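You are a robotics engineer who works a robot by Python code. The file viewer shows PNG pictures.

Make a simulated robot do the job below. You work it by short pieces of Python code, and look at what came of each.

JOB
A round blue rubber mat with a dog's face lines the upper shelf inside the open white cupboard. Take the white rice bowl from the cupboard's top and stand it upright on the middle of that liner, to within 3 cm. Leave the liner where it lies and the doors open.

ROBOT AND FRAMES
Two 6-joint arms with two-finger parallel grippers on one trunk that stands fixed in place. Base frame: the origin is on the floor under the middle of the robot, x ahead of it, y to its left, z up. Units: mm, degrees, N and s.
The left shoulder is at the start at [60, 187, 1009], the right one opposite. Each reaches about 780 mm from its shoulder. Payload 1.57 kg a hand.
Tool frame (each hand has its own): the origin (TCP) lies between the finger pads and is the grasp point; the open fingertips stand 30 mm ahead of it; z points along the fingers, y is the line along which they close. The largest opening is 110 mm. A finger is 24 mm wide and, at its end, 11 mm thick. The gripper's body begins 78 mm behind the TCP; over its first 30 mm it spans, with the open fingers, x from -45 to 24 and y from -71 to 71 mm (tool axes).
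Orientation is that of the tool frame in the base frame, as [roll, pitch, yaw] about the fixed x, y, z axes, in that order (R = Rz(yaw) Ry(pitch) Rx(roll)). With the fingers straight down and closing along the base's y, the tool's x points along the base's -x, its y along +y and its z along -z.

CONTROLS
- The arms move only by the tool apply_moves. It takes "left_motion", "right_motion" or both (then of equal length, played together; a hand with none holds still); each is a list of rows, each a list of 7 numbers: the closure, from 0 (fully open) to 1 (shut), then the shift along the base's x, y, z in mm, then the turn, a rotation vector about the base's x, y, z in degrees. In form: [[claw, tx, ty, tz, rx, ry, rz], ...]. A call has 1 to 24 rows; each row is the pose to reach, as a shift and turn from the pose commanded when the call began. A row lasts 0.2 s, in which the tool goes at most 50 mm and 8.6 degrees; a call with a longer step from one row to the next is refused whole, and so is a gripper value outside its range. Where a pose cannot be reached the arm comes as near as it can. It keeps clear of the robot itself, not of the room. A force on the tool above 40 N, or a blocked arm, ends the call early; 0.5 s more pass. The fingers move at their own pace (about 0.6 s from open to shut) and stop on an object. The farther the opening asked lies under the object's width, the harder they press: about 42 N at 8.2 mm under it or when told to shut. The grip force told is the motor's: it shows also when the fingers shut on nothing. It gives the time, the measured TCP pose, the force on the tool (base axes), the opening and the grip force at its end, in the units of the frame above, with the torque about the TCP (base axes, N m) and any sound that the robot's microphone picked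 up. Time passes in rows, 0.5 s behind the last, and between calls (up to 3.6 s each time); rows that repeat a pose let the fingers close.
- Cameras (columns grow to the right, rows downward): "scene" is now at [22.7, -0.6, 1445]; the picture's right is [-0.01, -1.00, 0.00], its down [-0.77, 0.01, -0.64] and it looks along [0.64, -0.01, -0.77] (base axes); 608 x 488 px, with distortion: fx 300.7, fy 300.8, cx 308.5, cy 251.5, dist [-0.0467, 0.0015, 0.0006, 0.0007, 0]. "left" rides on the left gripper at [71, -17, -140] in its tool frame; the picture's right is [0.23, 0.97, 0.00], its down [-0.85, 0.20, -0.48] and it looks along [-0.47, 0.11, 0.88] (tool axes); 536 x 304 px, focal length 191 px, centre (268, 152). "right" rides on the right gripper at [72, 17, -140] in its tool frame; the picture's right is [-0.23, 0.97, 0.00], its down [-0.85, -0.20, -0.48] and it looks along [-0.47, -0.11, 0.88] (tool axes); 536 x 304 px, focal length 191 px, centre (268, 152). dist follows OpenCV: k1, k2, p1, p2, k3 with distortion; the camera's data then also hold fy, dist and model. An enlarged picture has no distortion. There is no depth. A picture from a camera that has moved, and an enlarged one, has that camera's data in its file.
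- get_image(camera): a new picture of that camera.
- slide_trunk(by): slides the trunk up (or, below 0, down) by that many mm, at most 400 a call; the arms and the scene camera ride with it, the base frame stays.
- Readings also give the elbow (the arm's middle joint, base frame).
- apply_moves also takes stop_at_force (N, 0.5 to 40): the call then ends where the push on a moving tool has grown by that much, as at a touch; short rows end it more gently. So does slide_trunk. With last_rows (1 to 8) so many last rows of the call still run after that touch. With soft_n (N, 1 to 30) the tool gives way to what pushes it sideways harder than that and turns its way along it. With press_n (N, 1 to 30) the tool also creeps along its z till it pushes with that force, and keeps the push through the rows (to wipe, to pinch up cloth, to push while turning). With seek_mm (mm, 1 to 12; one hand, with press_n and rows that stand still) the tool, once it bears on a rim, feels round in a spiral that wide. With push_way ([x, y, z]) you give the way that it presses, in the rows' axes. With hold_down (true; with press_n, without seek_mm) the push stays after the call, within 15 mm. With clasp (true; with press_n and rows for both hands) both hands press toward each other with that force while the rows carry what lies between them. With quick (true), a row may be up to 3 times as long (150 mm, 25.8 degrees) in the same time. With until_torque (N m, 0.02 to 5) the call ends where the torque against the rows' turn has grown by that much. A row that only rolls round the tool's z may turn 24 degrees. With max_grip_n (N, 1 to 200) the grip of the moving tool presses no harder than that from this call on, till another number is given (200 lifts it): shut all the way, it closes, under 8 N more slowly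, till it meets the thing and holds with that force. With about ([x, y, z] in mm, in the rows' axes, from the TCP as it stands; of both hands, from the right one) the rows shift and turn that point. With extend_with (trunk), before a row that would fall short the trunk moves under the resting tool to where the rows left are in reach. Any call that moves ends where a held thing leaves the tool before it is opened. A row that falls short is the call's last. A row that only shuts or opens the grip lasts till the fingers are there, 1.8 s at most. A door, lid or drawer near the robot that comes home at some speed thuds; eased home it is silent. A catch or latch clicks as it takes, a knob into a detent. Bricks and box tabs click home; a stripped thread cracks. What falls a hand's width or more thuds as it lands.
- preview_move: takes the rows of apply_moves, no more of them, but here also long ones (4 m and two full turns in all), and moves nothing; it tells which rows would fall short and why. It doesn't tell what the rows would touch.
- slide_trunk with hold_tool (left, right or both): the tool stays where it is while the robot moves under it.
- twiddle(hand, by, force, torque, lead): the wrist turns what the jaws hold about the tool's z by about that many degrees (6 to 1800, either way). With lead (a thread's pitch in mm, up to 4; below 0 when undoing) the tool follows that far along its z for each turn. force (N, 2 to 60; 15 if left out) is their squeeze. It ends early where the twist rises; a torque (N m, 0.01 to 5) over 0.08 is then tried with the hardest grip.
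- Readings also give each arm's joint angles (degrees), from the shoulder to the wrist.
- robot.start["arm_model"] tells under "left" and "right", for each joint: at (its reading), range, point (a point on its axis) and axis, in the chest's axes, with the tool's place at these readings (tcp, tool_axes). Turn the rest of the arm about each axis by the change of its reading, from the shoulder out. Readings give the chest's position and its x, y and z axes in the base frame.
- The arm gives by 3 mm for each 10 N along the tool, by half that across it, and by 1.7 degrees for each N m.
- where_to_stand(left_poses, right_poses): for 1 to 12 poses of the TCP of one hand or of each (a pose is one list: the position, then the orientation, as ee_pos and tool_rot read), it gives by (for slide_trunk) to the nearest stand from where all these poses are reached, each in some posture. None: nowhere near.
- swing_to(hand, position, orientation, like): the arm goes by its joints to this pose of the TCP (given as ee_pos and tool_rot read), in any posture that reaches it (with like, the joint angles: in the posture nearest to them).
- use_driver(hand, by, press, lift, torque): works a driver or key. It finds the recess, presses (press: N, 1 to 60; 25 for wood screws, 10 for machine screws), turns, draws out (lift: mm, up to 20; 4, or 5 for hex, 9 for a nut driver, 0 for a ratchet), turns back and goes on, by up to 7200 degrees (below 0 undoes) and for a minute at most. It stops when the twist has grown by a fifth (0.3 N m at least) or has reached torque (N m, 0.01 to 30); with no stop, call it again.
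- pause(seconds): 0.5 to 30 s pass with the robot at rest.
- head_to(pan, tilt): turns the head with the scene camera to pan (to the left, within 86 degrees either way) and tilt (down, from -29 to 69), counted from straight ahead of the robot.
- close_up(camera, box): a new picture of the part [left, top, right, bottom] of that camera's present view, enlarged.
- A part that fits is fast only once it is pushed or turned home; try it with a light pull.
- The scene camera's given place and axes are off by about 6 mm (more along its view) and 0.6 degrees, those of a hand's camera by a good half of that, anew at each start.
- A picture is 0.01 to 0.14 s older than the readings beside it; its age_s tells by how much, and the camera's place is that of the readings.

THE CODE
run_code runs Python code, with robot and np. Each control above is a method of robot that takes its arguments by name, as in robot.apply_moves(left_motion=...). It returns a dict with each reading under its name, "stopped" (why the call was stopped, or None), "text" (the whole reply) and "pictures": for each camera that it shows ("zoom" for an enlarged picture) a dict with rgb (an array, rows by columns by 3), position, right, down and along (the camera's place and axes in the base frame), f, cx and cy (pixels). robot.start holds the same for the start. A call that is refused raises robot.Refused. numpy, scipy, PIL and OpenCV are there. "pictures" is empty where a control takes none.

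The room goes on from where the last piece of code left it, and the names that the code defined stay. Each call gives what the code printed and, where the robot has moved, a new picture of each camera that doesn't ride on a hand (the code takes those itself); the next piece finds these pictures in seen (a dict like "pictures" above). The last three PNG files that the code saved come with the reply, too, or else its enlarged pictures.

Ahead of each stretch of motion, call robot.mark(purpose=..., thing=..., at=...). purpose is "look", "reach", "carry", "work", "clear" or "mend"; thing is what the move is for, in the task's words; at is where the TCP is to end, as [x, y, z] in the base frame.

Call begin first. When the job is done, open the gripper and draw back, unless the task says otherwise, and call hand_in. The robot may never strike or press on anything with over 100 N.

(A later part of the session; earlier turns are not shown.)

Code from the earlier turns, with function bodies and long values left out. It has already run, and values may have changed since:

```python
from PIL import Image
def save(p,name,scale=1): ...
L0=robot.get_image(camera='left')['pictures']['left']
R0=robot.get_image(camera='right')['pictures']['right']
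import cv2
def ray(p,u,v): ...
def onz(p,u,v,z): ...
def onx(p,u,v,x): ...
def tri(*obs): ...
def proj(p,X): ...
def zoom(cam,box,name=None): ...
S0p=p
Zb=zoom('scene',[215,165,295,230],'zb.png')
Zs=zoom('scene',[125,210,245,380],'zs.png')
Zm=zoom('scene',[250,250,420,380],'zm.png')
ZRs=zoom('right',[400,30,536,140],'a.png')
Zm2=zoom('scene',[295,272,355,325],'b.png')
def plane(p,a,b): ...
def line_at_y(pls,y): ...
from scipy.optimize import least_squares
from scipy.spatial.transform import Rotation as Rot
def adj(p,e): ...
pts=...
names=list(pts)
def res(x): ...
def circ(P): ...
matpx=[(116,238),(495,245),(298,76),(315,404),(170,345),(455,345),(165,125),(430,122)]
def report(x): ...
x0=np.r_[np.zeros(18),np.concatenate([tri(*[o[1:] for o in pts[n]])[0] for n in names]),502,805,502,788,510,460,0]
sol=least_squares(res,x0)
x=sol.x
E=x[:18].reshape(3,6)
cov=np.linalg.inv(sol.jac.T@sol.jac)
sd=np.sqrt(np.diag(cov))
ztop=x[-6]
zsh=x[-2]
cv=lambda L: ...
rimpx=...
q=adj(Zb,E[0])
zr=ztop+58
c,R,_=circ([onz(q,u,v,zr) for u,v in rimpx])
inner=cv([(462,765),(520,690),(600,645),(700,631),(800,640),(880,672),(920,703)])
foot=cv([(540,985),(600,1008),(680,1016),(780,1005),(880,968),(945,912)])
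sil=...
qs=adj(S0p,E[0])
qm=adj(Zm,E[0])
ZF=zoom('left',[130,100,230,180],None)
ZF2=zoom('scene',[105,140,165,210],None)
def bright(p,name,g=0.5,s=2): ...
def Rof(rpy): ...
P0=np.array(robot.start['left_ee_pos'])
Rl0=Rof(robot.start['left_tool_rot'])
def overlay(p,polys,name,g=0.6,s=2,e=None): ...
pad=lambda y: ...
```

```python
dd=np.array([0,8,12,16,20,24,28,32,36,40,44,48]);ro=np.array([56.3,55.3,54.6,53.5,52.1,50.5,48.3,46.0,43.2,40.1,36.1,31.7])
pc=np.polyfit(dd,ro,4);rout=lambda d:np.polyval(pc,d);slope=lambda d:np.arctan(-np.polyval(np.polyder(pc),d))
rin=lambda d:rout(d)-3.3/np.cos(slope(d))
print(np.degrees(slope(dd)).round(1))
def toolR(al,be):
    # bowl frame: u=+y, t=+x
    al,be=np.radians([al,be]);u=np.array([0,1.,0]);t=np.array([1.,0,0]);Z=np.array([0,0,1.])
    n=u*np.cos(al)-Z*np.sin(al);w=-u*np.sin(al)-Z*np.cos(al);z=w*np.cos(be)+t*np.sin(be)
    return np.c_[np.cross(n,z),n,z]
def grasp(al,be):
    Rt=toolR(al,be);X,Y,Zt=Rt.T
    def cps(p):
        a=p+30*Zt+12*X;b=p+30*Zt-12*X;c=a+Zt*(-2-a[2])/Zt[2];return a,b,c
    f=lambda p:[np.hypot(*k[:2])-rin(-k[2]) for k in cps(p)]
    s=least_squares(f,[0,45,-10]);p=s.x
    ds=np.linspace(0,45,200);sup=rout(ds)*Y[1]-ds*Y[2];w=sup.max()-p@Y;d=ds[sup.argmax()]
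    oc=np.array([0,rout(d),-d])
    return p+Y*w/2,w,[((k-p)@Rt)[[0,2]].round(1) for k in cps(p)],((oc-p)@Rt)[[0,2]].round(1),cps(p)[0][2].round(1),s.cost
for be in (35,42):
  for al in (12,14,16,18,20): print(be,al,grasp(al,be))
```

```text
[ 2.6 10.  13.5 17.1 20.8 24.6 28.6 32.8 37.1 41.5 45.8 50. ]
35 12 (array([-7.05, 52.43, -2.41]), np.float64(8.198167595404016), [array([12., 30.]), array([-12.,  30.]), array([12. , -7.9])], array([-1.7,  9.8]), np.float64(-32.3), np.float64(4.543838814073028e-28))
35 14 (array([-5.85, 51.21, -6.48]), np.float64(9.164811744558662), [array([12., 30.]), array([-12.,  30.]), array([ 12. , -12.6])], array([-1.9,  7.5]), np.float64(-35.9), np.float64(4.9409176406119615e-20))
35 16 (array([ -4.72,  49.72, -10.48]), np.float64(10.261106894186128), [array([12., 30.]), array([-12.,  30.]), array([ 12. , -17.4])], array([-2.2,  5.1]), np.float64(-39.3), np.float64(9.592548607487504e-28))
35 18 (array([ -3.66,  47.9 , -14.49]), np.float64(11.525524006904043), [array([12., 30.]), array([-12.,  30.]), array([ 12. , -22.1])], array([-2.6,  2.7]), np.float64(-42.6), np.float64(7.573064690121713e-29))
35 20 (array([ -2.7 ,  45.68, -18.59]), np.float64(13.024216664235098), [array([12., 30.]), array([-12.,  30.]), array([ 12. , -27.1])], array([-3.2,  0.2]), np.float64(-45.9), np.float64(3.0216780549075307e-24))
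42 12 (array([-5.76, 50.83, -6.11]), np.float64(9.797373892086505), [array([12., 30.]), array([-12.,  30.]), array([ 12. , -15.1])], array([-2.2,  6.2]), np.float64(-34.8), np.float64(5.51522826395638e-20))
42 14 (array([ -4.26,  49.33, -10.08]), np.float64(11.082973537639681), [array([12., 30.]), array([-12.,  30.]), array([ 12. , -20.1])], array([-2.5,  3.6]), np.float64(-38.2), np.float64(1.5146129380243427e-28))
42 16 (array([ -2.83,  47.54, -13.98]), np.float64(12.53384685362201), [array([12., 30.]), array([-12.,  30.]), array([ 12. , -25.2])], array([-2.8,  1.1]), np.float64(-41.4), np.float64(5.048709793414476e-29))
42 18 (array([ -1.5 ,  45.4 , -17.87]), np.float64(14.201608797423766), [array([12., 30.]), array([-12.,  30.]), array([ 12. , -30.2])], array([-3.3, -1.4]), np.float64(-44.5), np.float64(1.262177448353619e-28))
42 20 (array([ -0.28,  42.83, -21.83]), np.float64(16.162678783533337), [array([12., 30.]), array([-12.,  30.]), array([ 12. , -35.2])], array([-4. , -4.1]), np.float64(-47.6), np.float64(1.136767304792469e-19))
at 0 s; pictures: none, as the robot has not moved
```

```python
AL,BE=13,40
Rt=toolR(AL,BE);g=grasp(AL,BE);print(g)
pg=g[0]+Rt[:,0]*g[3][0]+Rt[:,1]*0.3
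az0=np.degrees(np.arctan2(Rt[1,2],Rt[0,2]));print(pg,az0)
Rz=lambda a:Rot.from_euler('z',a,degrees=True).as_matrix()
SH=np.array([60.7,187.8])
def pose_for(rimc):
    psi=0
    for i in range(8):
        M=Rz(psi-az0);P=np.array(rimc)+M@pg;psi=np.degrees(np.arctan2(P[1]-SH[1],P[0]-SH[0]))
    return P,M@Rt,psi
def planar(P,Rm,zs):
    W=P-243*Rm[:,2];r=np.linalg.norm(W[:2]-SH);h=W[2]-zs;D=np.hypot(r,h);a,b=287.7,253.4
    if D>a+b: return 'far',D
    A=np.arccos((a*a+D*D-b*b)/(2*a*D));B=np.arccos((b*b+D*D-a*a)/(2*b*D));l=np.arctan2(r,h)
    j2=np.degrees(l-A)-6.6;f=np.degrees(l+B)+7.65;t=np.degrees(np.arccos(Rm[2,2]))
    return W.round(),np.round([j2,f-j2,t-f],1)
bowl=np.array([732.3,151.7,ztop+57])
Pg,Rg,psi=pose_for(bowl);print(Pg,psi,planar(Pg,Rg,1009))
Pp,Rp,psi=pose_for([622.4,-85.1,zsh+2+56]);print(Pp,psi)
for zs in (909,859,809,759):
    print(zs,planar(Pp,Rp,zs))
    for b in ([410,60,zs-100],[410,40,700],[450,0,600],[540,-50,540]):
        P,Rm,ps=pose_for(b);print('   ',b,round(ps),planar(P,Rm,zs))
rpy=lambda M:Rot.from_matrix(M).as_euler('xyz',degrees=True)
print(robot.where_to_stand(left_poses=[list(Pp)+list(rpy(Rp))])['text'])
Ppre=Pg-80*Rg[:,2]+[0,0,12]
def ease(n,a=0.3,b=0.3):
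    t=(np.arange(2000)+.5)/2000;v=np.minimum(1,np.minimum(t/max(a,1e-9),(1-t)/max(b,1e-9)));s=np.cumsum(v);s/=s[-1]
    return np.interp(np.arange(1,n+1)/n,np.arange(1,2001)/2000,s)
def rows_of(poses,Pc,Rc):
    return [[float(c)]+[float(v) for v in P-Pc]+[float(v) for v in np.degrees(Rot.from_matrix(M@Rc.T).as_rotvec())] for c,P,M in poses]
def steps(rows):
    r=np.vstack([np.zeros(7),rows]);return np.linalg.norm(np.diff(r[:,1:4],axis=0),axis=1).round(1),np.linalg.norm(np.diff(r[:,4:],axis=0),axis=1).round(1)
rv=Rot.from_matrix(Rg@Rl0.T).as_rotvec();OPEN=1-46/110
poses=[(OPEN*s,P0+(Ppre-P0)*s,Rot.from_rotvec(rv*s).as_matrix()@Rl0) for s in ease(11)]
rows=rows_of(poses,P0,Rl0);print(steps(rows))
print(robot.preview_move(left_motion=rows+rows_of([(OPEN,Pg,Rg)],P0,Rl0))['text'])
```

```text
(array([-5.54, 50.64, -7.07]), np.float64(9.849060474905706), [array([12., 30.]), array([-12.,  30.]), array([ 12. , -15.4])], array([-2.2,  6. ]), np.float64(-35.9), np.float64(1.6934419244652326e-21))
[-3.86 51.25 -5.76] -15.007325309716943
[714.41 199.89 850.11] 1.0591615537396912 (array([ 553.,  197., 1031.]), array([57.9, 63.2, 17.1]))
[624.33 -33.74 502.61] -21.457575808421016
909 (array([474.,  25., 684.]), array([ 88.7,  60.6, -11. ]))
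    [410, 60, 809] -13 (array([246., 146., 985.]), array([  2.6, 150.4, -14.7]))
    [410, 40, 700] -16 (array([251., 135., 876.]), array([ 33.6, 151.4, -46.7]))
    [450, 0, 600] -19 (array([297., 105., 776.]), array([ 58.8, 131.3, -51.8]))
    [540, -50, 540] -21 (array([391.,  60., 716.]), array([ 73.4,  98. , -33.1]))
859 (array([474.,  25., 684.]), array([ 78.7,  70.7, -11. ]))
    [410, 60, 759] -13 (array([246., 146., 935.]), array([  2.6, 150.4, -14.7]))
    [410, 40, 700] -16 (array([251., 135., 876.]), array([ 19.1, 151.9, -32.7]))
    [450, 0, 600] -19 (array([297., 105., 776.]), array([ 47.3, 136.2, -45.2]))
    [540, -50, 540] -21 (array([391.,  60., 716.]), array([ 63.9, 104.6, -30.3]))
809 (array([474.,  25., 684.]), array([69.8, 77.5, -8.9]))
    [410, 60, 709] -13 (array([246., 146., 885.]), array([  2.6, 150.4, -14.7]))
    [410, 40, 700] -16 (array([251., 135., 876.]), array([  5.9, 149.5, -17.1]))
    [450, 0, 600] -19 (array([297., 105., 776.]), array([ 35.5, 138.9, -36.2]))
    [540, -50, 540] -21 (array([391.,  60., 716.]), array([ 54.6, 109.3, -25.6]))
759 (array([474.,  25., 684.]), array([61.6, 81.8, -5.2]))
    [410, 60, 659] -13 (array([246., 146., 835.]), array([  2.6, 150.4, -14.7]))
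    [410, 40, 700] -16 (array([251., 135., 876.]), array([ -4.5, 144.6,  -1.8]))
    [450, 0, 600] -19 (array([297., 105., 776.]), array([ 24. , 139.3, -25.1]))
    [540, -50, 540] -21 (array([391.,  60., 716.]), array([ 45.7, 112. , -19.4]))
by: -300.0
(array([ 6.5, 19.4, 32.4, 42.2, 42.8, 42.8, 42.8, 42.2, 32.4, 19.4,  6.5]), array([0.9, 2.7, 4.6, 5.9, 6. , 6. , 6. , 5.9, 4.6, 2.7, 0.9]))
every row is in reach
at 0 s; pictures: scene
```

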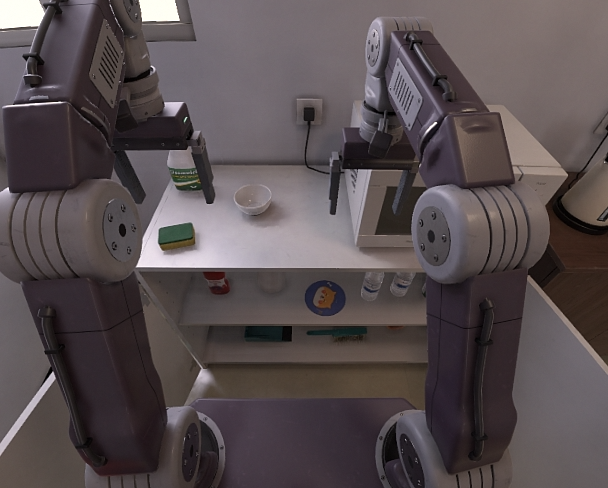

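```python
AL,BE=12,45
Rt=toolR(AL,BE);g=grasp(AL,BE);print(g)
pg=g[0]+Rt[:,0]*g[3][0]+Rt[:,1]*0.3
az0=np.degrees(np.arctan2(Rt[1,2],Rt[0,2]))
Pg,Rg,psi=pose_for(bowl);print(pg,Pg,planar(Pg,Rg,1009))
Ppre=Pg-80*Rg[:,2]+[0,0,15];print(Ppre,planar(Ppre,Rg,1009))
rv=Rot.from_matrix(Rg@Rl0.T).as_rotvec()
poses=[(OPEN*s,P0+(Ppre-P0)*s,Rot.from_rotvec(rv*s).as_matrix()@Rl0) for s in ease(11)]
rows=rows_of(poses,P0,Rl0);print(steps(rows))
pv=robot.preview_move(left_motion=rows)['text'];print(pv)
assert 'every row is in reach' in pv
robot.mark(purpose='reach',thing='white rice bowl',at=[float(v) for v in Pg])
r=robot.apply_moves(left_motion=rows);print(r['text'])
Pc,Rc=Ppre.copy(),Rg.copy()
L1=robot.get_image(camera='left')['pictures']['left']
ring=lambda c,R:np.array([[c[0]+R*np.cos(a),c[1]+R*np.sin(a),c[2]] for a in np.linspace(0,2*np.pi,90)])
overlay(L1,[ring(bowl,56.5)],'a.png',g=0.9,e=E[1])
Zb1=zoom('scene',[190,140,295,230]);overlay(Zb1,[ring(bowl,56.5)],'b.png',g=0.9,e=E[0])
```

```text
(array([-4.81, 50.03, -7.66]), np.float64(10.704877601616488), [array([12., 30.]), array([-12.,  30.]), array([ 12. , -18.6])], array([-2.4,  4.4]), np.float64(-35.6), np.float64(7.055900102433302e-24))
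[-3.11 50.68 -6.06] [718.   200.42 849.81] (array([ 543.,  197., 1018.]), array([57.1, 68.4,  8.2]))
[660.24 199.31 920.14] (array([ 485.,  196., 1088.]), array([38.4, 88.7,  6.7]))
(array([ 6.5, 19.5, 32.4, 42.2, 42.8, 42.8, 42.8, 42.2, 32.4, 19.5,  6.5]), array([1. , 2.9, 4.9, 6.3, 6.4, 6.4, 6.4, 6.3, 4.9, 2.9, 1. ]))
every row is in reach
t: 3.2
left_ee_pos: [660.3, 200.4, 919.6]
left_tool_rot: [-163.3, 43.6, -155.7]
left_ft_force: [-0.1, 0.3, 0.7]
left_wrist_torque: [-0.04, -0.01, -0.01]
left_grip_width: 47.0
left_finger_force: 0.0
left_joint angles: [1.3, 37.9, 0.0, 89.1, 1.7, 6.9, 14.8]
left_elbow: [260.3, 192.5, 1214.0]
right_ee_pos: [446.8, -117.4, 1093.6]
right_tool_rot: [-179.9, -0.1, -180.0]
right_ft_force: [0.1, 0.4, 0.8]
right_wrist_torque: [0.01, 0.0, 0.01]
right_grip_width: 110.2
right_finger_force: 0.0
right_joint angles: [-10.1, 25.2, 0.0, 52.8, 0.0, 102.0, 10.1]
right_elbow: [209.6, -159.9, 1250.2]
left joints allow a turn about the tool's z of: [190.0, -160.0]
trunk travel left (down, up): [-537.0, 453.0]
chest position: [2.5, 0.6, 1008.2]
chest axes: [[1.0, 0.0, -0.0017], [0.0, 1.0, -0.0002], [0.0017, 0.0002, 1.0]]
head pan, tilt: [-0.7, 50.0]
at 3 s; pictures: scene, a.png, b.png
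```

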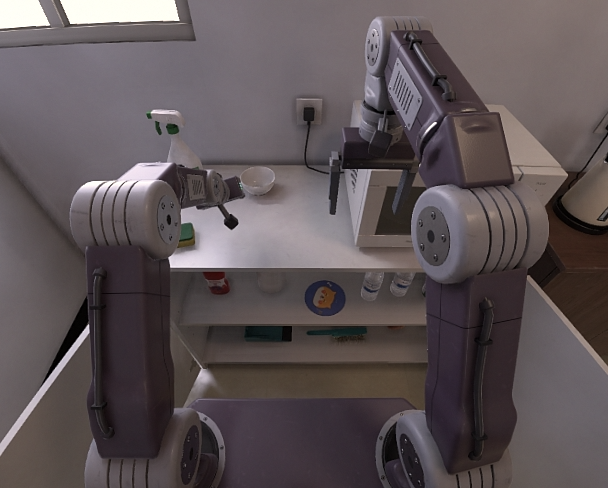

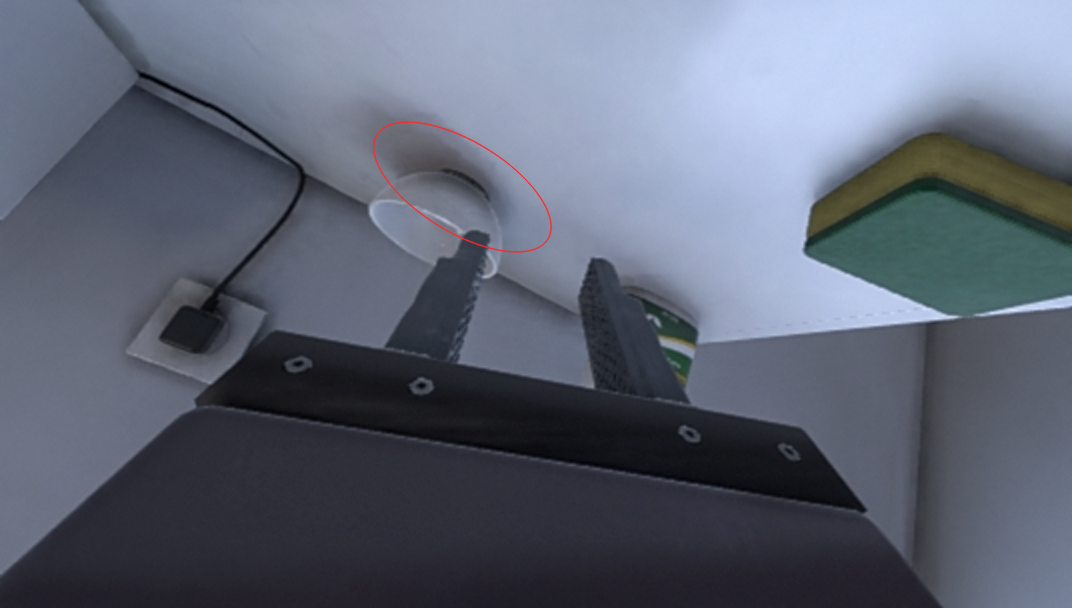

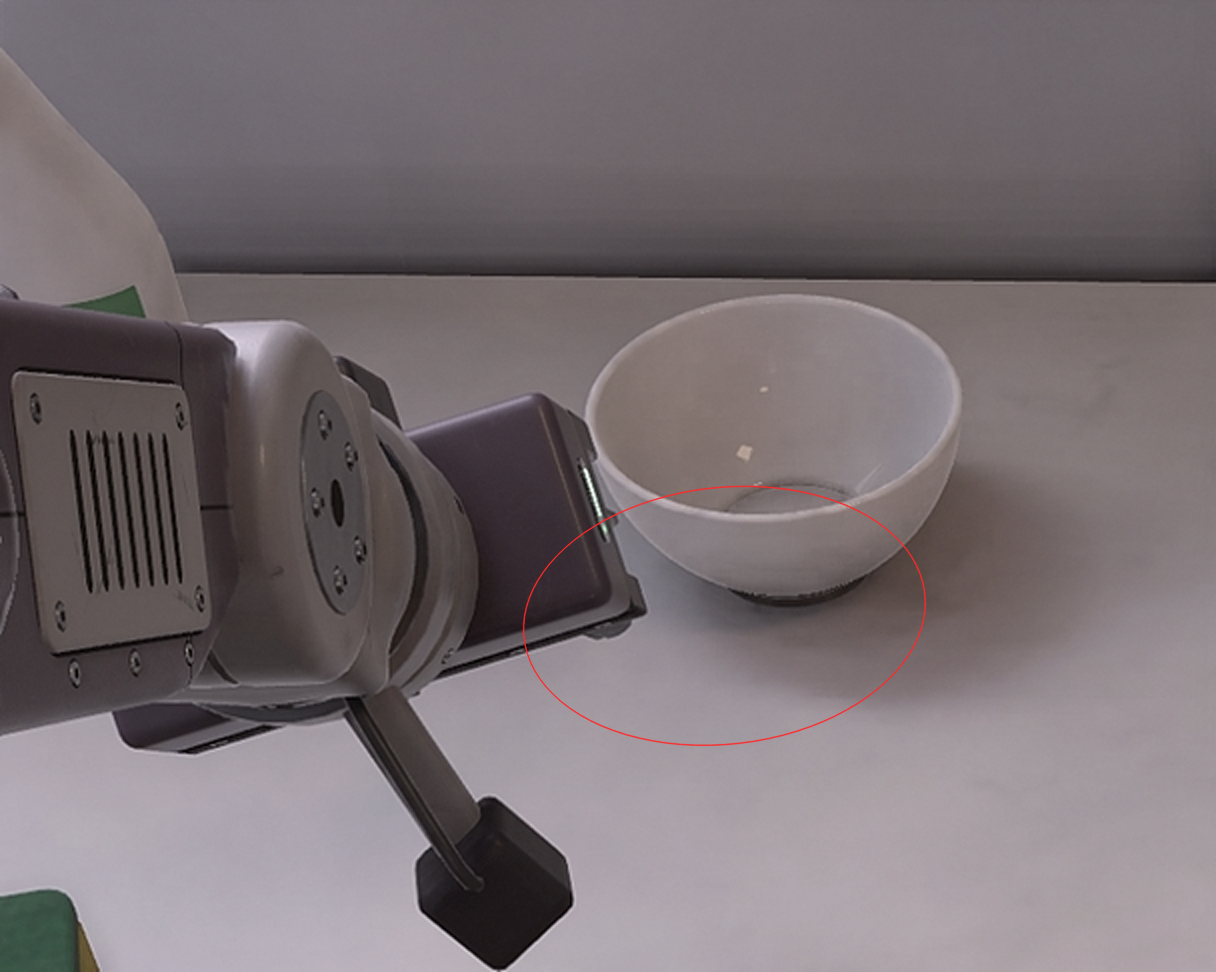

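```python
Zb2=zoom('scene',[220,150,300,215],'a.png')
ZL2=zoom('left',[170,70,270,150]);bright(ZL2,'b.png',g=0.9)
S1=robot.get_image(camera='scene')['pictures']['scene']
for q in (Zb2,ZL2): print({k:v for k,v in q.items() if k!='rgb'})
Zb1b=zoom('scene',[190,140,295,230])
print('diff',np.abs(cv2.GaussianBlur(Zb1b['rgb'].astype(float)-Zb1['rgb'].astype(float),(0,0),1.5)).max())
a=np.hstack([S0p['rgb'][90:380,120:440],S1['rgb'][90:380,120:440]]);Image.fromarray(a).resize((1280,580),Image.BICUBIC).save('c.png')
```

```text
{'position': array([  23.4,   -0.7, 1445. ]), 'right': array([-0.01, -1.  ,  0.  ]), 'down': array([-0.77,  0.01, -0.64]), 'along': array([ 0.64, -0.01, -0.77]), 'f': 2215.0, 'cx': 664.5, 'cy': 755.6, 'age_s': 0.043}
{'position': array([514.8, 159.7, 969.3]), 'right': array([-0.36,  0.86, -0.36]), 'down': array([0.18, 0.44, 0.88]), 'along': array([ 0.92,  0.25, -0.31]), 'f': 726.8, 'cx': 450.4, 'cy': 311.6, 'age_s': 0.028}
diff 1.7609183665052344
at 3 s; pictures: a.png, b.png, c.png
```

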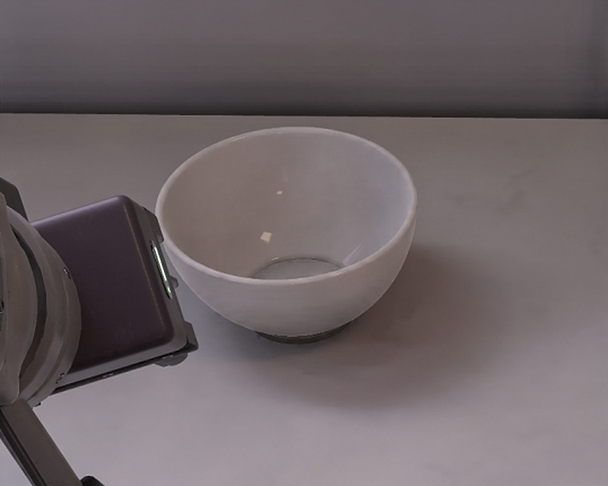

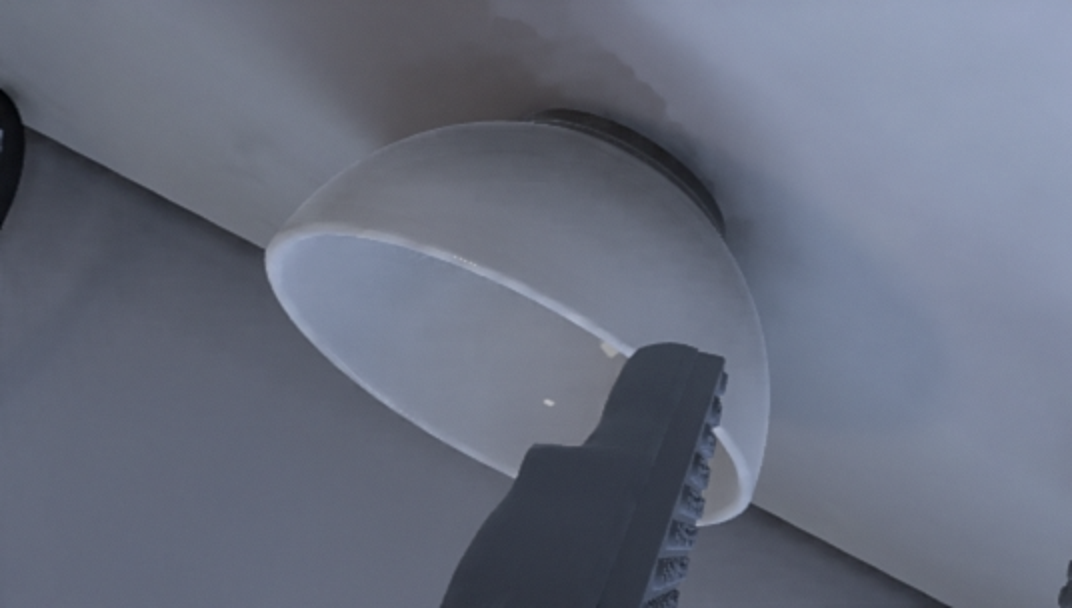

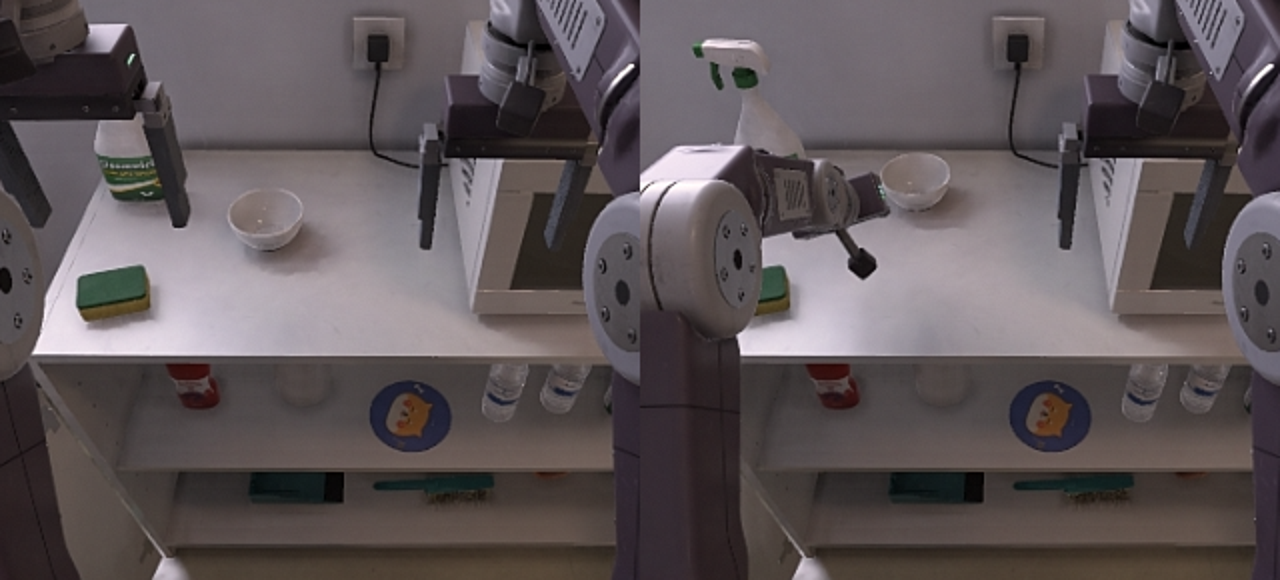

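```python
h2=lambda L:[((u+.5)/2-.5,(v+.5)/2-.5) for u,v in L]
rimS=[(155,211),(418,198),(295,126.5),(280,284)]
rimL=h2([(265,260),(320,222),(400,236),(500,273),(600,328),(300,335),(400,414),(500,472),(754,490),(710,525)])
footL=h2([(565,109),(620,124),(680,161),(715,200),(724,225)])
def ringres(q,c,R,px):
    uv=proj(q,np.array([[c[0]+R*np.cos(a),c[1]+R*np.sin(a),c[2]] for a in np.linspace(0,2*np.pi,720)]))
    out=[]
    for p_ in px:
        i=np.argmin(np.linalg.norm(uv[:-1]-p_,axis=1));d=uv[i+1]-uv[i];d/=np.linalg.norm(d);n=np.array([d[1],-d[0]])
        if n@(uv[i]-uv.mean(0))<0:n=-n
        out.append(n@(p_-uv[i]))
    return np.array(out)
def rimres(q,c,R,px):
    dist=(np.array(c)-q['position'])@q['along'];return ringres(q,c,R,px)-1.7*q['f']/dist
qa,qb=adj(Zb2,E[0]),adj(ZL2,E[1])
s=least_squares(lambda v:np.r_[rimres(qa,v[:3],v[3],rimS),rimres(qb,v[:3],v[3],rimL)],[820,150,855,55],diff_step=1e-4);print(s.x,s.fun)
b2=s.x
s2=least_squares(lambda v:ringres(qb,[b2[0],b2[1],v[0]],v[1],footL),[800,28],diff_step=1e-4);print(s2.x,s2.fun)
bowl=np.array([b2[0],b2[1],b2[2]+1.7])
def setgrasp(al,be):
    global Rt,pg,az0
    Rt=toolR(al,be);g=grasp(al,be);pg=g[0]+Rt[:,0]*g[3][0]+Rt[:,1]*0.3;az0=np.degrees(np.arctan2(Rt[1,2],Rt[0,2]));return g
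for al,be in [(12,45),(16,45),(18,40),(12,50),(14,50),(16,50),(10,55),(12,55),(14,55),(10,60),(12,60),(20,30),(25,0)]:
    g=setgrasp(al,be);P,M,ps=pose_for(bowl);W=P-243*M[:,2]
    print(al,be,P,'w',round(g[1],1),g[2][2],g[4],'W',W,'r',np.linalg.norm(W[:2]-SH).round(1),'D',np.linalg.norm(W-[*SH,1009]).round(1))
```

```text
[826.64 145.76 856.7   54.27] [ 4.97 -0.75 -0.09 -1.94  2.07  1.93 -0.81 -1.75 -2.52  0.03 -2.93 -2.91 -0.89 -3.52]
[798.9   24.24] [ 1.72 -0.07 -0.61 -0.58 -0.66]
12 45 [812.83 194.62 852.33] w 10.7 [ 12.  -18.6] -35.6 W [ 637.34  193.03 1020.4 ] r 576.7 D 576.8
16 45 [814.3  191.49 845.01] w 13.8 [ 12.  -28.8] -42.0 W [ 636.07  190.62 1010.18] r 575.4 D 575.4
18 40 [810.38 189.9  843.24] w 13.3 [ 12.  -27.8] -44.1 W [ 643.93  189.44 1020.28] r 583.2 D 583.3
12 50 [816.9  194.05 850.25] w 12.6 [ 12.  -25.1] -36.6 W [ 627.94  192.49 1003.04] r 567.3 D 567.3
14 50 [817.94 192.5  846.72] w 14.4 [ 12.  -30.4] -39.7 W [628.   191.32 998.27] r 567.3 D 567.4
16 50 [819.06 190.83 843.42] w 16.3 [ 12.  -35.3] -42.4 W [628.   190.07 993.57] r 567.3 D 567.5
10 55 [819.83 194.49 851.65] w 13.2 [ 12.  -26.8] -34.1 W [619.31 192.72 988.91] r 558.6 D 559.0
12 55 [821.39 193.04 848.39] w 15.2 [ 12.  -32.5] -37.1 W [620.24 191.66 984.72] r 559.6 D 560.1
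14 55 [822.73 191.44 845.24] w 17.3 [ 12.  -37.6] -39.6 W [620.84 190.48 980.48] r 560.2 D 560.9
10 60 [824.69 193.11 849.89] w 16.4 [ 12.  -35.3] -34.2 W [613.19 191.64 969.55] r 552.5 D 553.9
12 60 [826.44 191.53 847.01] w 18.7 [ 12.  -40.7] -36.6 W [614.49 190.5  965.86] r 553.8 D 555.5
20 30 [800.84 186.55 843.48] w 11.3 [ 12.  -21.7] -44.1 W [ 659.62  186.79 1041.23] r 598.9 D 599.8
25 0 [776.   148.54 844.2 ] w 8.3 [ 12.  -11.4] -39.5 W [ 673.46  154.17 1064.43] r 613.7 D 616.2
at 3 s; pictures: none, as the robot has not moved
```

```python
def tordist(q,c,R,px):
    a=np.linspace(0,2*np.pi,4000);C=np.c_[c[0]+R*np.cos(a),c[1]+R*np.sin(a),np.full(len(a),c[2])];out=[]
    for u,v in px:
        o,d=ray(q,u,v);V=C-o;dist=np.linalg.norm(V-np.outer(V@d,d),axis=1).min()
        X=o+d*(c[2]-o[2])/d[2];out.append(dist*np.sign(np.hypot(X[0]-c[0],X[1]-c[1])-R))
    return np.array(out)
f=lambda v:np.r_[tordist(qa,v[:3],v[3],rimS),tordist(qb,v[:3],v[3],rimL)]-1.6
s=least_squares(f,[826,146,856,54.5]);print(s.x,s.fun);b2=s.x
s3=least_squares(lambda v:tordist(qb,v[:3],b2[3],rimL)-1.6,b2[:3]);print('hand only',s3.x,s3.fun)
s3=least_squares(lambda v:tordist(qa,[v[0],v[1],b2[2]],v[2],rimS)-1.6,b2[[0,1,3]]);print('scene only',s3.x,s3.fun)
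s2=least_squares(lambda v:tordist(qb,[b2[0],b2[1],v[0]],v[1],footL),[800,28]);print(s2.x,s2.fun)
rs=[ring(b2[:3],b2[3]),ring([b2[0],b2[1],s2.x[0]],s2.x[1])]+[ring([b2[0],b2[1],b2[2]+1.6-d],rout(d)) for d in (16,32,48)]
overlay(Zb2,rs,'a.png',g=0.8,e=E[0]);overlay(ZL2,rs,'b.png',g=0.8,e=E[1])
```

```text
[827.06 145.84 856.52  54.27] [ 2.07 -0.09 -0.02 -0.68  0.81  0.64 -0.42 -0.79 -1.07  0.24 -1.07 -1.06 -0.32 -1.42]
hand only [829.83 144.83 855.38] [ 0.5   0.39 -0.54 -0.79 -0.95  0.25 -0.89 -0.76  0.89 -0.46]
scene only [827.63 146.99  54.88] [ 0.42  0.4  -0.71 -0.68]
[798.57  24.12] [ 0.82 -0.01 -0.27 -0.27 -0.29]
at 3 s; pictures: a.png, b.png
```

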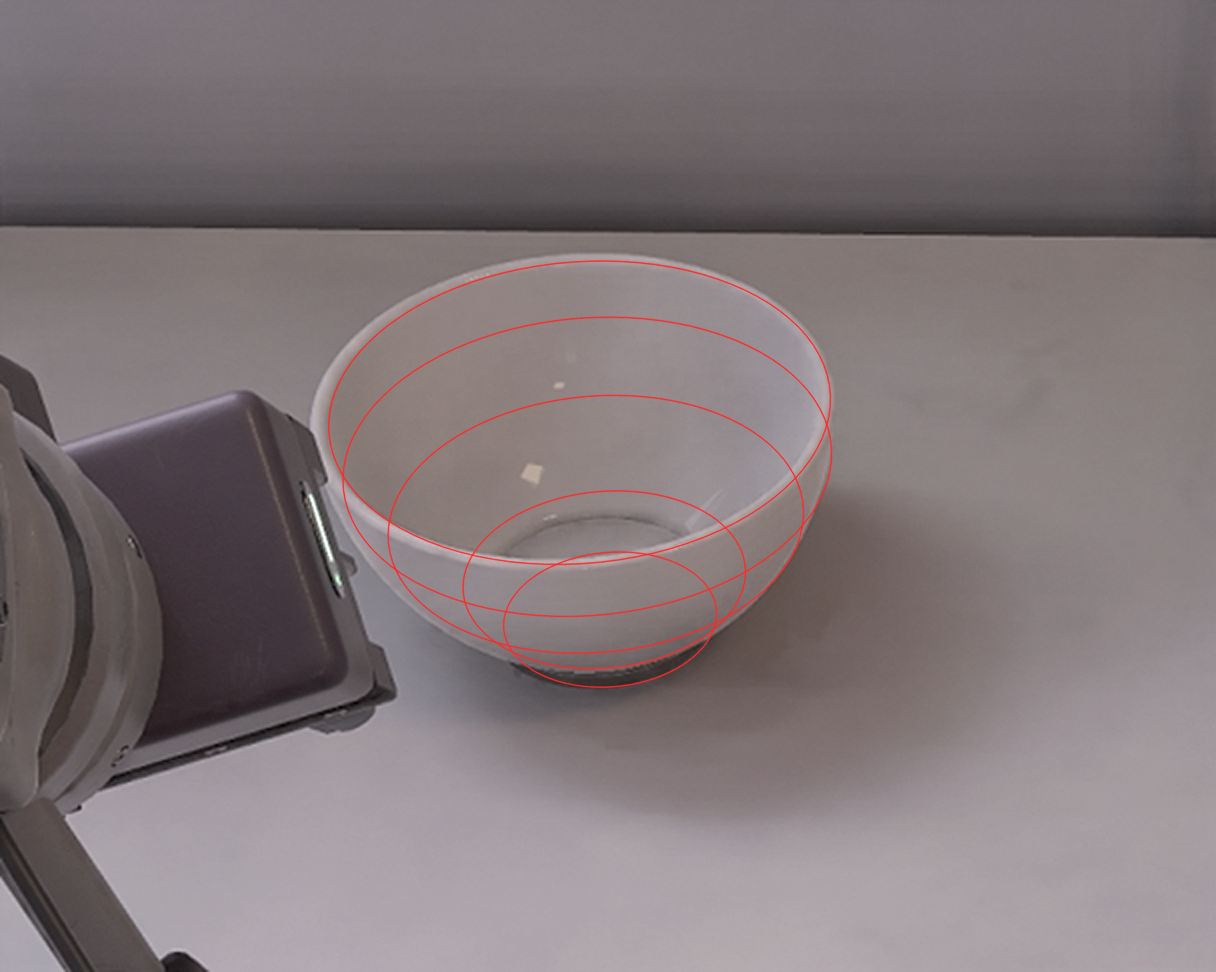

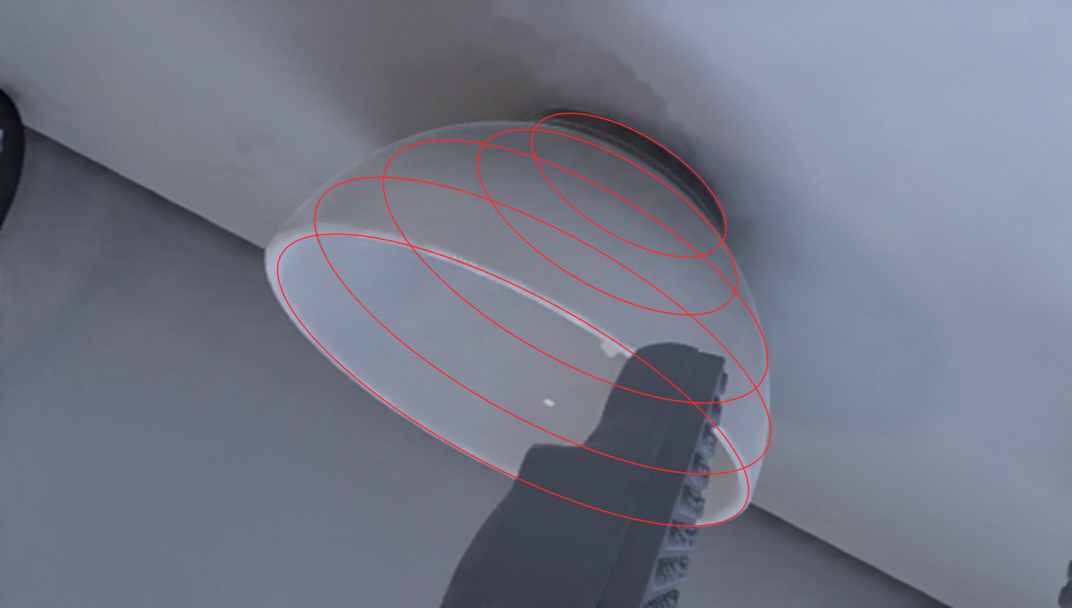

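```python
bowl=np.array([828.3,145.0,857.5]);ztop=799.5
def grasp2(al,be,side,depth,rimc=None):
    # closing axis tilted by al, pad turned by be; side=+1 left of the bowl, -1 right. Returns pose in bowl frame
    Rt=toolR(al,be);X,Y,Z=Rt.T
    return Rt
for r_ in (530,535,538,541,545):
    P=np.array([SH[0]+r_,190,1009])+243*Rg[:,2]
    print(r_,P,robot.preview_move(left_motion=rows_of([(OPEN,P,Rg)],Pc,Rc))['text'])
import os;print(os.cpu_count())
```

```text
530 [766.17 193.37 840.93] every row is in reach
535 [771.17 193.37 840.93] every row is in reach
538 [774.17 193.37 840.93] every row is in reach
541 [777.17 193.37 840.93] every row is in reach
545 [781.17 193.37 840.93] every row is in reach
2
at 3 s; pictures: scene
```

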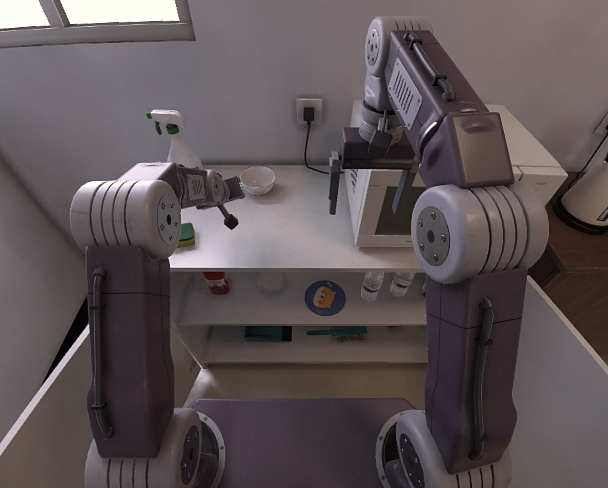

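```python
for r_ in (548,552,560,577):
    P=np.array([SH[0]+r_,190,1009])+243*Rg[:,2]
    print(r_,P,robot.preview_move(left_motion=rows_of([(OPEN,P,Rg)],Pc,Rc))['text'])
am=robot.start['arm_model']['left']
def fk(j,rd):
    T=np.eye(3);t=np.zeros(3);ps=[]
    for a0,pt,ax,a in zip(am['at'],am['point'],am['axis'],j):
        pt=np.array(pt);ps.append(T@pt+t)
        M=Rot.from_rotvec(np.radians(a-a0)*np.array(ax)).as_matrix();t=t+T@(pt-M@pt);T=T@M
    C=np.array(rd['chest axes']).T;o=np.array(rd['chest position'])
    return C@(T@am['tcp']+t)+o,C@T@np.array(am['tool_axes']).T,np.array(ps)@C.T+o
P,M,ps=fk(r['left_joint angles'],r);print(P,rpy(M),ps)
```

```text
548 [784.17 193.37 840.93] left hand would fall short: row 1 (row 1: the arm is stretched; short by 5.0 mm and 0.0 degrees; no clear posture reaches the last pose from here; it does with the tool turned by [6.0, -29.0, 6.0] degrees about the base axes; with extend_with the robot looks for a place from which the rows are in reach)
552 [788.17 193.37 840.93] left hand would fall short: row 1 (row 1: the arm is stretched; short by 11.0 mm and 0.0 degrees; no clear posture reaches the last pose from here; with extend_with the robot looks for a place from which the rows are in reach)
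560 [796.17 193.37 840.93] left hand would fall short: row 1 (row 1: the arm is stretched; short by 20.0 mm and 0.0 degrees; no clear posture reaches the last pose from here; with extend_with the robot looks for a place from which the rows are in reach)
577 [813.17 193.37 840.93] left hand would fall short: row 1 (row 1: the arm is stretched; short by 39.0 mm and 0.0 degrees; no clear posture reaches the last pose from here; with extend_with the robot looks for a place from which the rows are in reach)
[658.78 200.38 920.31] [-163.4    43.64 -155.62] [[  61.13  187.68  908.56]
 [  61.2   187.7  1008.56]
 [ 113.85  188.92 1076.17]
 [ 263.09  192.3  1213.4 ]
 [ 347.36  194.16 1191.69]
 [ 483.73  197.23 1088.82]
 [ 534.15  198.21 1040.27]]
at 3 s; pictures: scene
```

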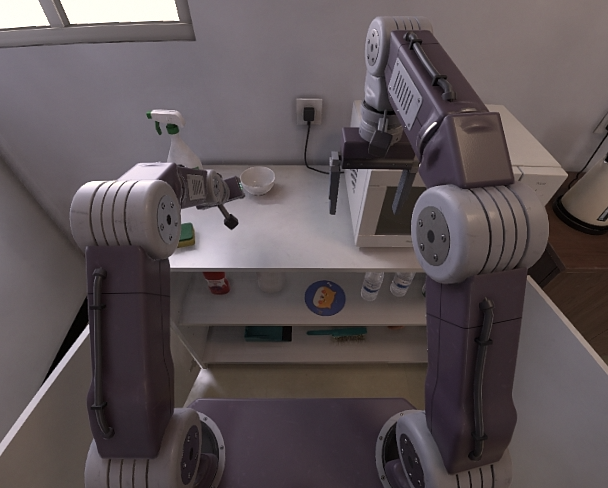

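```python
import time
from scipy.spatial import cKDTree
# bowl distance field in (r,z); origin: rim top centre
ds=np.linspace(1.8,51,300);sl=slope(ds)
mid=np.c_[rout(ds)-1.8*np.cos(sl),-ds+1.8*np.sin(sl)]
mid=np.vstack([mid,np.c_[np.linspace(0,mid[-1,0],150),np.full(150,mid[-1,1])],np.c_[np.full(40,23.5),np.linspace(-50,-56.2,40)]])
gr,gz=np.arange(0,130,.2),np.arange(-90,90,.2);G=np.stack(np.meshgrid(gr,gz,indexing='ij'),-1)
dist,idx=cKDTree(mid).query(G.reshape(-1,2));NEAR=mid[idx].reshape(G.shape)
def sdf(p,normal=False):
    rr=np.hypot(p[...,0],p[...,1]);i=np.clip((rr/.2+.5).astype(int),0,len(gr)-1);j=np.clip(((p[...,2]+90)/.2+.5).astype(int),0,len(gz)-1)
    c=NEAR[i,j];a=rr-c[...,0];b=p[...,2]-c[...,1];d=np.hypot(a,b)+1e-9
    if not normal: return d-1.8
    return d-1.8,np.stack([a/d*p[...,0]/rr,a/d*p[...,1]/rr,b/d],-1)
zz=np.linspace(-40,30,57);xx=np.linspace(-12,12,17)
feat=[np.c_[np.full(50,12),np.zeros(50),zz[:50]],np.c_[np.full(50,-12),np.zeros(50),zz[:50]],np.c_[np.full(7,12),np.zeros(7),zz[50:]],np.c_[np.full(7,-12),np.zeros(7),zz[50:]],np.c_[xx[1:-1],np.zeros(15),np.full(15,30)],
      np.array([[a,0,b] for a in np.linspace(-10,10,9) for b in np.linspace(-10,28,16)])]
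FP=np.vstack(feat);FI=np.cumsum([0]+[len(k) for k in feat])
def gap(P,Rt):
    # extent of the wall along the closing axis inside the pad's prism
    ys=np.arange(-32,32,.5);pts_=P+(FP[None]+ys[:,None,None]*np.array([0,1,0]))@Rt.T
    hit=(sdf(pts_)<0).any(1);return ys[hit].min(),ys[hit].max()
Lb=np.linalg.norm(bowl[:2]-SH)
def cand(be,ins,soff,al=None,rmax=537):
    for a in ([al] if al is not None else np.arange(5,60,1.)):
        Rt=toolR(a,be)
        # pad centre line crosses the rim 'ins' mm behind the tip
        P=np.array([-ins/2*Rt[0,2]+soff,53,0])+(ins-30)*Rt[:,2]
        lo,hi=gap(P,Rt);P=P+Rt[:,1]*(lo+hi)/2
        h=Rt[:2,2]/np.linalg.norm(Rt[:2,2]);W=P-243*Rt[:,2];lat=h[0]*W[1]-h[1]*W[0]
        r_=np.sqrt(Lb**2-lat**2)+W[:2]@h;D=np.hypot(r_,bowl[2]+W[2]-1009)
        if D<=rmax:break
    return dict(al=a,be=be,ins=ins,soff=soff,P=P,R=Rt,w=hi-lo,D=D)
for be in (0,20,30,40,50,60):
  for ins in (25,35,42):
    for soff in (0,-8):
        c=cand(be,ins,soff);low=(c['P']+c['R']@[12,c['w']/2+6+10,30])[2]
        print(be,ins,soff,'al',c['al'],c['P'],'w',c['w'],'D',round(c['D']),'low',round(low,1))
```

```text
0 25 0 al 45.0 [ 0.   62.37 -2.3 ] w 17.5 D 535 low -41.0
0 25 -8 al 45.0 [-8.   61.84 -1.77] w 19.0 D 535 low -41.0
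0 35 0 al 47.0 [  0.    55.99 -10.54] w 20.5 D 535 low -50.2
0 35 -8 al 47.0 [-8.   55.48 -9.99] w 22.0 D 536 low -50.2
0 42 0 al 49.0 [  0.    51.   -15.99] w 22.5 D 534 low -56.2
0 42 -8 al 49.0 [ -8.    50.5  -15.42] w 24.0 D 535 low -56.2
20 25 0 al 43.0 [-5.99 61.51 -1.51] w 17.5 D 535 low -42.0
20 25 -8 al 42.0 [-13.99  60.42  -0.36] w 18.5 D 535 low -41.3
20 35 0 al 45.0 [-4.28 55.69 -9.33] w 20.0 D 535 low -50.6
20 35 -8 al 44.0 [-12.28  54.59  -8.07] w 21.5 D 536 low -49.9
20 42 0 al 47.0 [ -3.08  51.06 -14.46] w 22.5 D 535 low -56.4
20 42 -8 al 46.0 [-11.08  50.27 -13.41] w 23.5 D 535 low -55.8
30 25 0 al 40.0 [-8.75 60.57 -0.7 ] w 16.5 D 535 low -40.8
30 25 -8 al 38.0 [-16.75  59.01   0.8 ] w 17.5 D 536 low -39.6
30 35 0 al 42.0 [-6.25 55.3  -7.9 ] w 19.0 D 536 low -48.7
30 35 -8 al 40.0 [-14.25  53.86  -6.37] w 20.5 D 537 low -47.7
30 42 0 al 44.0 [ -4.5   51.18 -12.69] w 21.0 D 536 low -54.1
30 42 -8 al 42.0 [-12.5   50.13 -11.4 ] w 23.0 D 536 low -53.6
40 25 0 al 35.0 [-11.25  58.88   0.56] w 15.0 D 536 low -38.1
40 25 -8 al 32.0 [-19.25  56.73   2.19] w 16.0 D 537 low -36.6
40 35 0 al 38.0 [-8.03 54.58 -6.1 ] w 18.0 D 535 low -45.7
40 35 -8 al 35.0 [-16.03  53.06  -4.71] w 19.5 D 536 low -44.6
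40 42 0 al 40.0 [ -5.79  51.3  -10.58] w 20.0 D 536 low -50.8
40 42 -8 al 37.0 [-13.79  49.66  -9.  ] w 21.5 D 536 low -49.6
50 25 0 al 27.0 [-13.41  56.02   2.07] w 13.5 D 536 low -33.6
50 25 -8 al 22.0 [-21.41  53.04   3.45] w 15.5 D 536 low -31.9
50 35 0 al 30.0 [-9.58 53.13 -3.78] w 16.0 D 537 low -40.4
50 35 -8 al 25.0 [-17.58  50.28  -2.28] w 18.0 D 537 low -38.7
50 42 0 al 33.0 [-6.89 50.9  -7.83] w 18.0 D 536 low -45.3
50 42 -8 al 28.0 [-14.89  48.5   -6.34] w 20.0 D 536 low -43.7
60 25 0 al 10.0 [-15.16  50.48   2.98] w 13.0 D 536 low -25.9
60 25 -8 al 5.0 [-23.16  46.24   3.1 ] w 20.0 D 532 low -24.5
60 35 0 al 17.0 [-10.83  49.64  -1.59] w 15.5 D 536 low -32.8
60 35 -8 al 5.0 [-18.83  43.57  -1.68] w 24.5 D 537 low -29.4
60 42 0 al 21.0 [-7.79 48.52 -4.71] w 17.0 D 537 low -37.2
60 42 -8 al 11.0 [-15.79  43.51  -4.27] w 24.0 D 537 low -34.5
at 3 s; pictures: none, as the robot has not moved
```

```python
def cr(a,b): return np.stack([a[...,1]*b[...,2]-a[...,2]*b[...,1],a[...,2]*b[...,0]-a[...,0]*b[...,2],a[...,0]*b[...,1]-a[...,1]*b[...,0]],-1)
def sim(trials,T=1.1,dt=3e-4,F=32,m=0.16):
    n=len(trials);P=np.array([t['P'] for t in trials]);RT=np.array([t['R'] for t in trials]);mu=np.array([t['mu'] for t in trials])
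    w=np.array([t['w']+4. for t in trials]);com=np.array([0,0,-33.]);X=np.tile(com,(n,1));V=np.zeros((n,3));Om=np.zeros((n,3));Q=np.tile(np.eye(3),(n,1,1));I=m*38**2
    fa=np.linspace(0,2*np.pi,10,endpoint=False);ft=np.c_[24.5*np.cos(fa),24.5*np.sin(fa),np.full(10,-58)]-com
    St=np.zeros((n,22,3));MU=np.c_[np.tile(mu[:,None],(1,12)),np.full((n,10),0.5)];k=12.;ar=np.arange(n);wd=np.zeros(n);Fm=np.zeros(n)
    FW=np.einsum('nij,pj->npi',RT,FP);sg=np.r_[np.ones(6),-np.ones(6)];Y=RT[:,:,1];up=np.tile([0,0,1.],(n,10,1))
    for it in range(int(T/dt)):
        t=it*dt;vh=np.array([0,0,min(150,max(0,(t-0.65)*1500))]);P=P+vh*dt
        wd=np.clip((Fm-F)*4,-40,40);w=np.maximum(0,w+wd*dt)
        if it%3==0:
            sel=[]
            for s_ in (1,-1):
                d=sdf((FW+(P+Y*(s_*w/2)[:,None]-X)[:,None])@Q+com)
                sel+=[FI[f]+d[:,FI[f]:FI[f+1]].argmin(1) for f in range(6)]
            SW=FW[ar[:,None],np.array(sel).T]
        rc=SW+(P-X)[:,None]+Y[:,None]*(sg[None]*w[:,None]/2)[...,None]
        d,nb=sdf(rc@Q+com,True);N=-nb@Q.transpose(0,2,1);N[:,5]=-Y;N[:,11]=Y
        rf=ft@Q.transpose(0,2,1);d=np.c_[d,rf[...,2]+X[:,2:]+58];N=np.concatenate([N,up],1);rc=np.concatenate([rc,rf],1)
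        vr=V[:,None]+cr(Om[:,None],rc);vr[:,:12]-=vh+Y[:,None]*(sg[None]*wd[:,None]/2)[...,None]
        vn=(vr*N).sum(-1);fn=np.where(d<0,np.maximum(0,-k*d-0.012*vn),0);vt=vr-vn[...,None]*N
        St=St-k*vt*dt;St-=(St*N).sum(-1)[...,None]*N;St*=np.minimum(1,MU*fn/(np.linalg.norm(St,axis=-1)+1e-9))[...,None]
        Ft=St-0.008*vt;Ft*=np.minimum(1,MU*fn/(np.linalg.norm(Ft,axis=-1)+1e-9))[...,None]
        f=fn[...,None]*N+Ft;Fm=-((f[:,:12]*Y[:,None]).sum(-1)*sg).sum(1)/2
        V+=(f.sum(1)*1000/m+[0,0,-9810])*dt;Om+=cr(rc,f).sum(1)*1000/I*dt;Om*=1-20*dt
        X=X+V*dt;Q=Rot.from_rotvec(Om*dt).as_matrix()@Q
    out=[]
    for i in range(n): out.append((Q[i].T@(P[i]-X[i])+com,Q[i].T@RT[i],w[i]))
    return out
def descr(o):
    p_,M,w=o
    if w<1: return 'LOST'
    al=np.degrees(np.arcsin(-M[2,1]));th=np.degrees(np.arccos(-M[2,2]));tip=(p_+30*M[:,2])[2];W=p_-243*M[:,2]
    return 'al%3.0f th%3.0f tip%4.0f w%4.1f W(%3.0f,%3.0f)'%(al,th,tip,w,np.hypot(*W[:2]),W[2])
cs=[cand(be,ins,so) for be,ins,so in [(0,33,0),(20,35,0),(30,28,0),(30,37,0),(30,37,5),(35,38,0),(40,30,0),(40,40,0),(40,40,5),(40,40,-6),(45,42,0),(50,35,0),(50,45,0),(50,45,-6),(60,30,0),(60,45,0)]]
mus=(0.4,0.7,1.1)
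t0=time.time();out=sim([dict(c,mu=mu) for c in cs for mu in mus]);print(time.time()-t0)
for i,c in enumerate(cs): print(c['be'],c['ins'],c['soff'],c['al'],' | '.join(descr(o) for o in out[3*i:3*i+3]))
```

```text
3.4158029556274414
0 33 0 46.0 al 20 th 20 tip -32 w 4.7 W(137,224) | al 20 th 20 tip -32 w 4.7 W(137,224) | al 20 th 20 tip -32 w 4.7 W(138,224)
20 35 0 45.0 al 19 th 27 tip -32 w 5.3 W(153,212) | al 20 th 27 tip -32 w 5.5 W(154,211) | al 20 th 27 tip -33 w 5.6 W(155,210)
30 28 0 40.0 al 15 th 31 tip -24 w 4.7 W(161,210) | al 14 th 32 tip -24 w 4.9 W(164,206) | al 15 th 32 tip -25 w 4.9 W(165,206)
30 37 0 43.0 al 19 th 32 tip -32 w 6.1 W(166,199) | al 19 th 33 tip -31 w 6.2 W(169,197) | al 21 th 35 tip -33 w 5.8 W(175,192)
30 37 5 44.0 al 18 th 34 tip -31 w 6.2 W(172,194) | al 20 th 37 tip -33 w 6.1 W(180,187) | al 21 th 38 tip -32 w 5.9 W(184,184)
35 38 0 41.0 al 18 th 36 tip -31 w 6.3 W(175,191) | al 20 th 38 tip -31 w 6.1 W(183,184) | al 20 th 41 tip -31 w 5.9 W(191,176)
40 30 0 36.0 al 13 th 38 tip -23 w 5.3 W(178,193) | al 14 th 39 tip -24 w 5.4 W(182,189) | al 15 th 40 tip -24 w 5.1 W(188,184)
40 40 0 39.0 al 18 th 39 tip -31 w 6.7 W(182,182) | al 21 th 42 tip -31 w 6.0 W(196,171) | al 21 th 45 tip -31 w 6.0 W(202,163)
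40 40 5 41.0 al 20 th 43 tip -31 w 6.2 W(196,169) | al 21 th 44 tip -31 w 6.0 W(201,164) | al 22 th 47 tip -31 w 6.0 W(208,155)
40 40 -6 37.0 al 19 th 37 tip -31 w 6.4 W(179,187) | al 20 th 39 tip -31 w 5.9 W(187,181) | al 20 th 41 tip -30 w 5.9 W(192,175)
45 42 0 37.0 al 20 th 46 tip -30 w 6.0 W(204,160) | al 21 th 46 tip -30 w 6.0 W(206,158) | al 20 th 47 tip -30 w 6.3 W(208,155)
50 35 0 30.0 al 14 th 47 tip -24 w 6.6 W(201,163) | al 15 th 49 tip -23 w 6.0 W(209,156) | al 15 th 51 tip -23 w 6.3 W(213,149)
50 45 0 34.0 al 20 th 49 tip -29 w 6.3 W(211,151) | al 22 th 55 tip -29 w 6.1 W(226,128) | al 20 th 54 tip -28 w 6.1 W(222,134)
50 45 -6 30.0 al 20 th 46 tip -30 w 6.0 W(206,158) | al 20 th 51 tip -29 w 6.0 W(217,143) | al 20 th 53 tip -28 w 6.1 W(222,135)
60 30 0 13.0 al  8 th 57 tip -16 w 5.6 W(224,131) | al  7 th 58 tip -15 w 5.5 W(226,128) | al  7 th 58 tip -15 w 5.5 W(226,128)
60 45 0 23.0 al 16 th 57 tip -23 w 6.1 W(228,125) | al 16 th 59 tip -22 w 6.1 W(231,120) | al 16 th 60 tip -22 w 6.4 W(233,113)
at 3 s; pictures: none, as the robot has not moved
```

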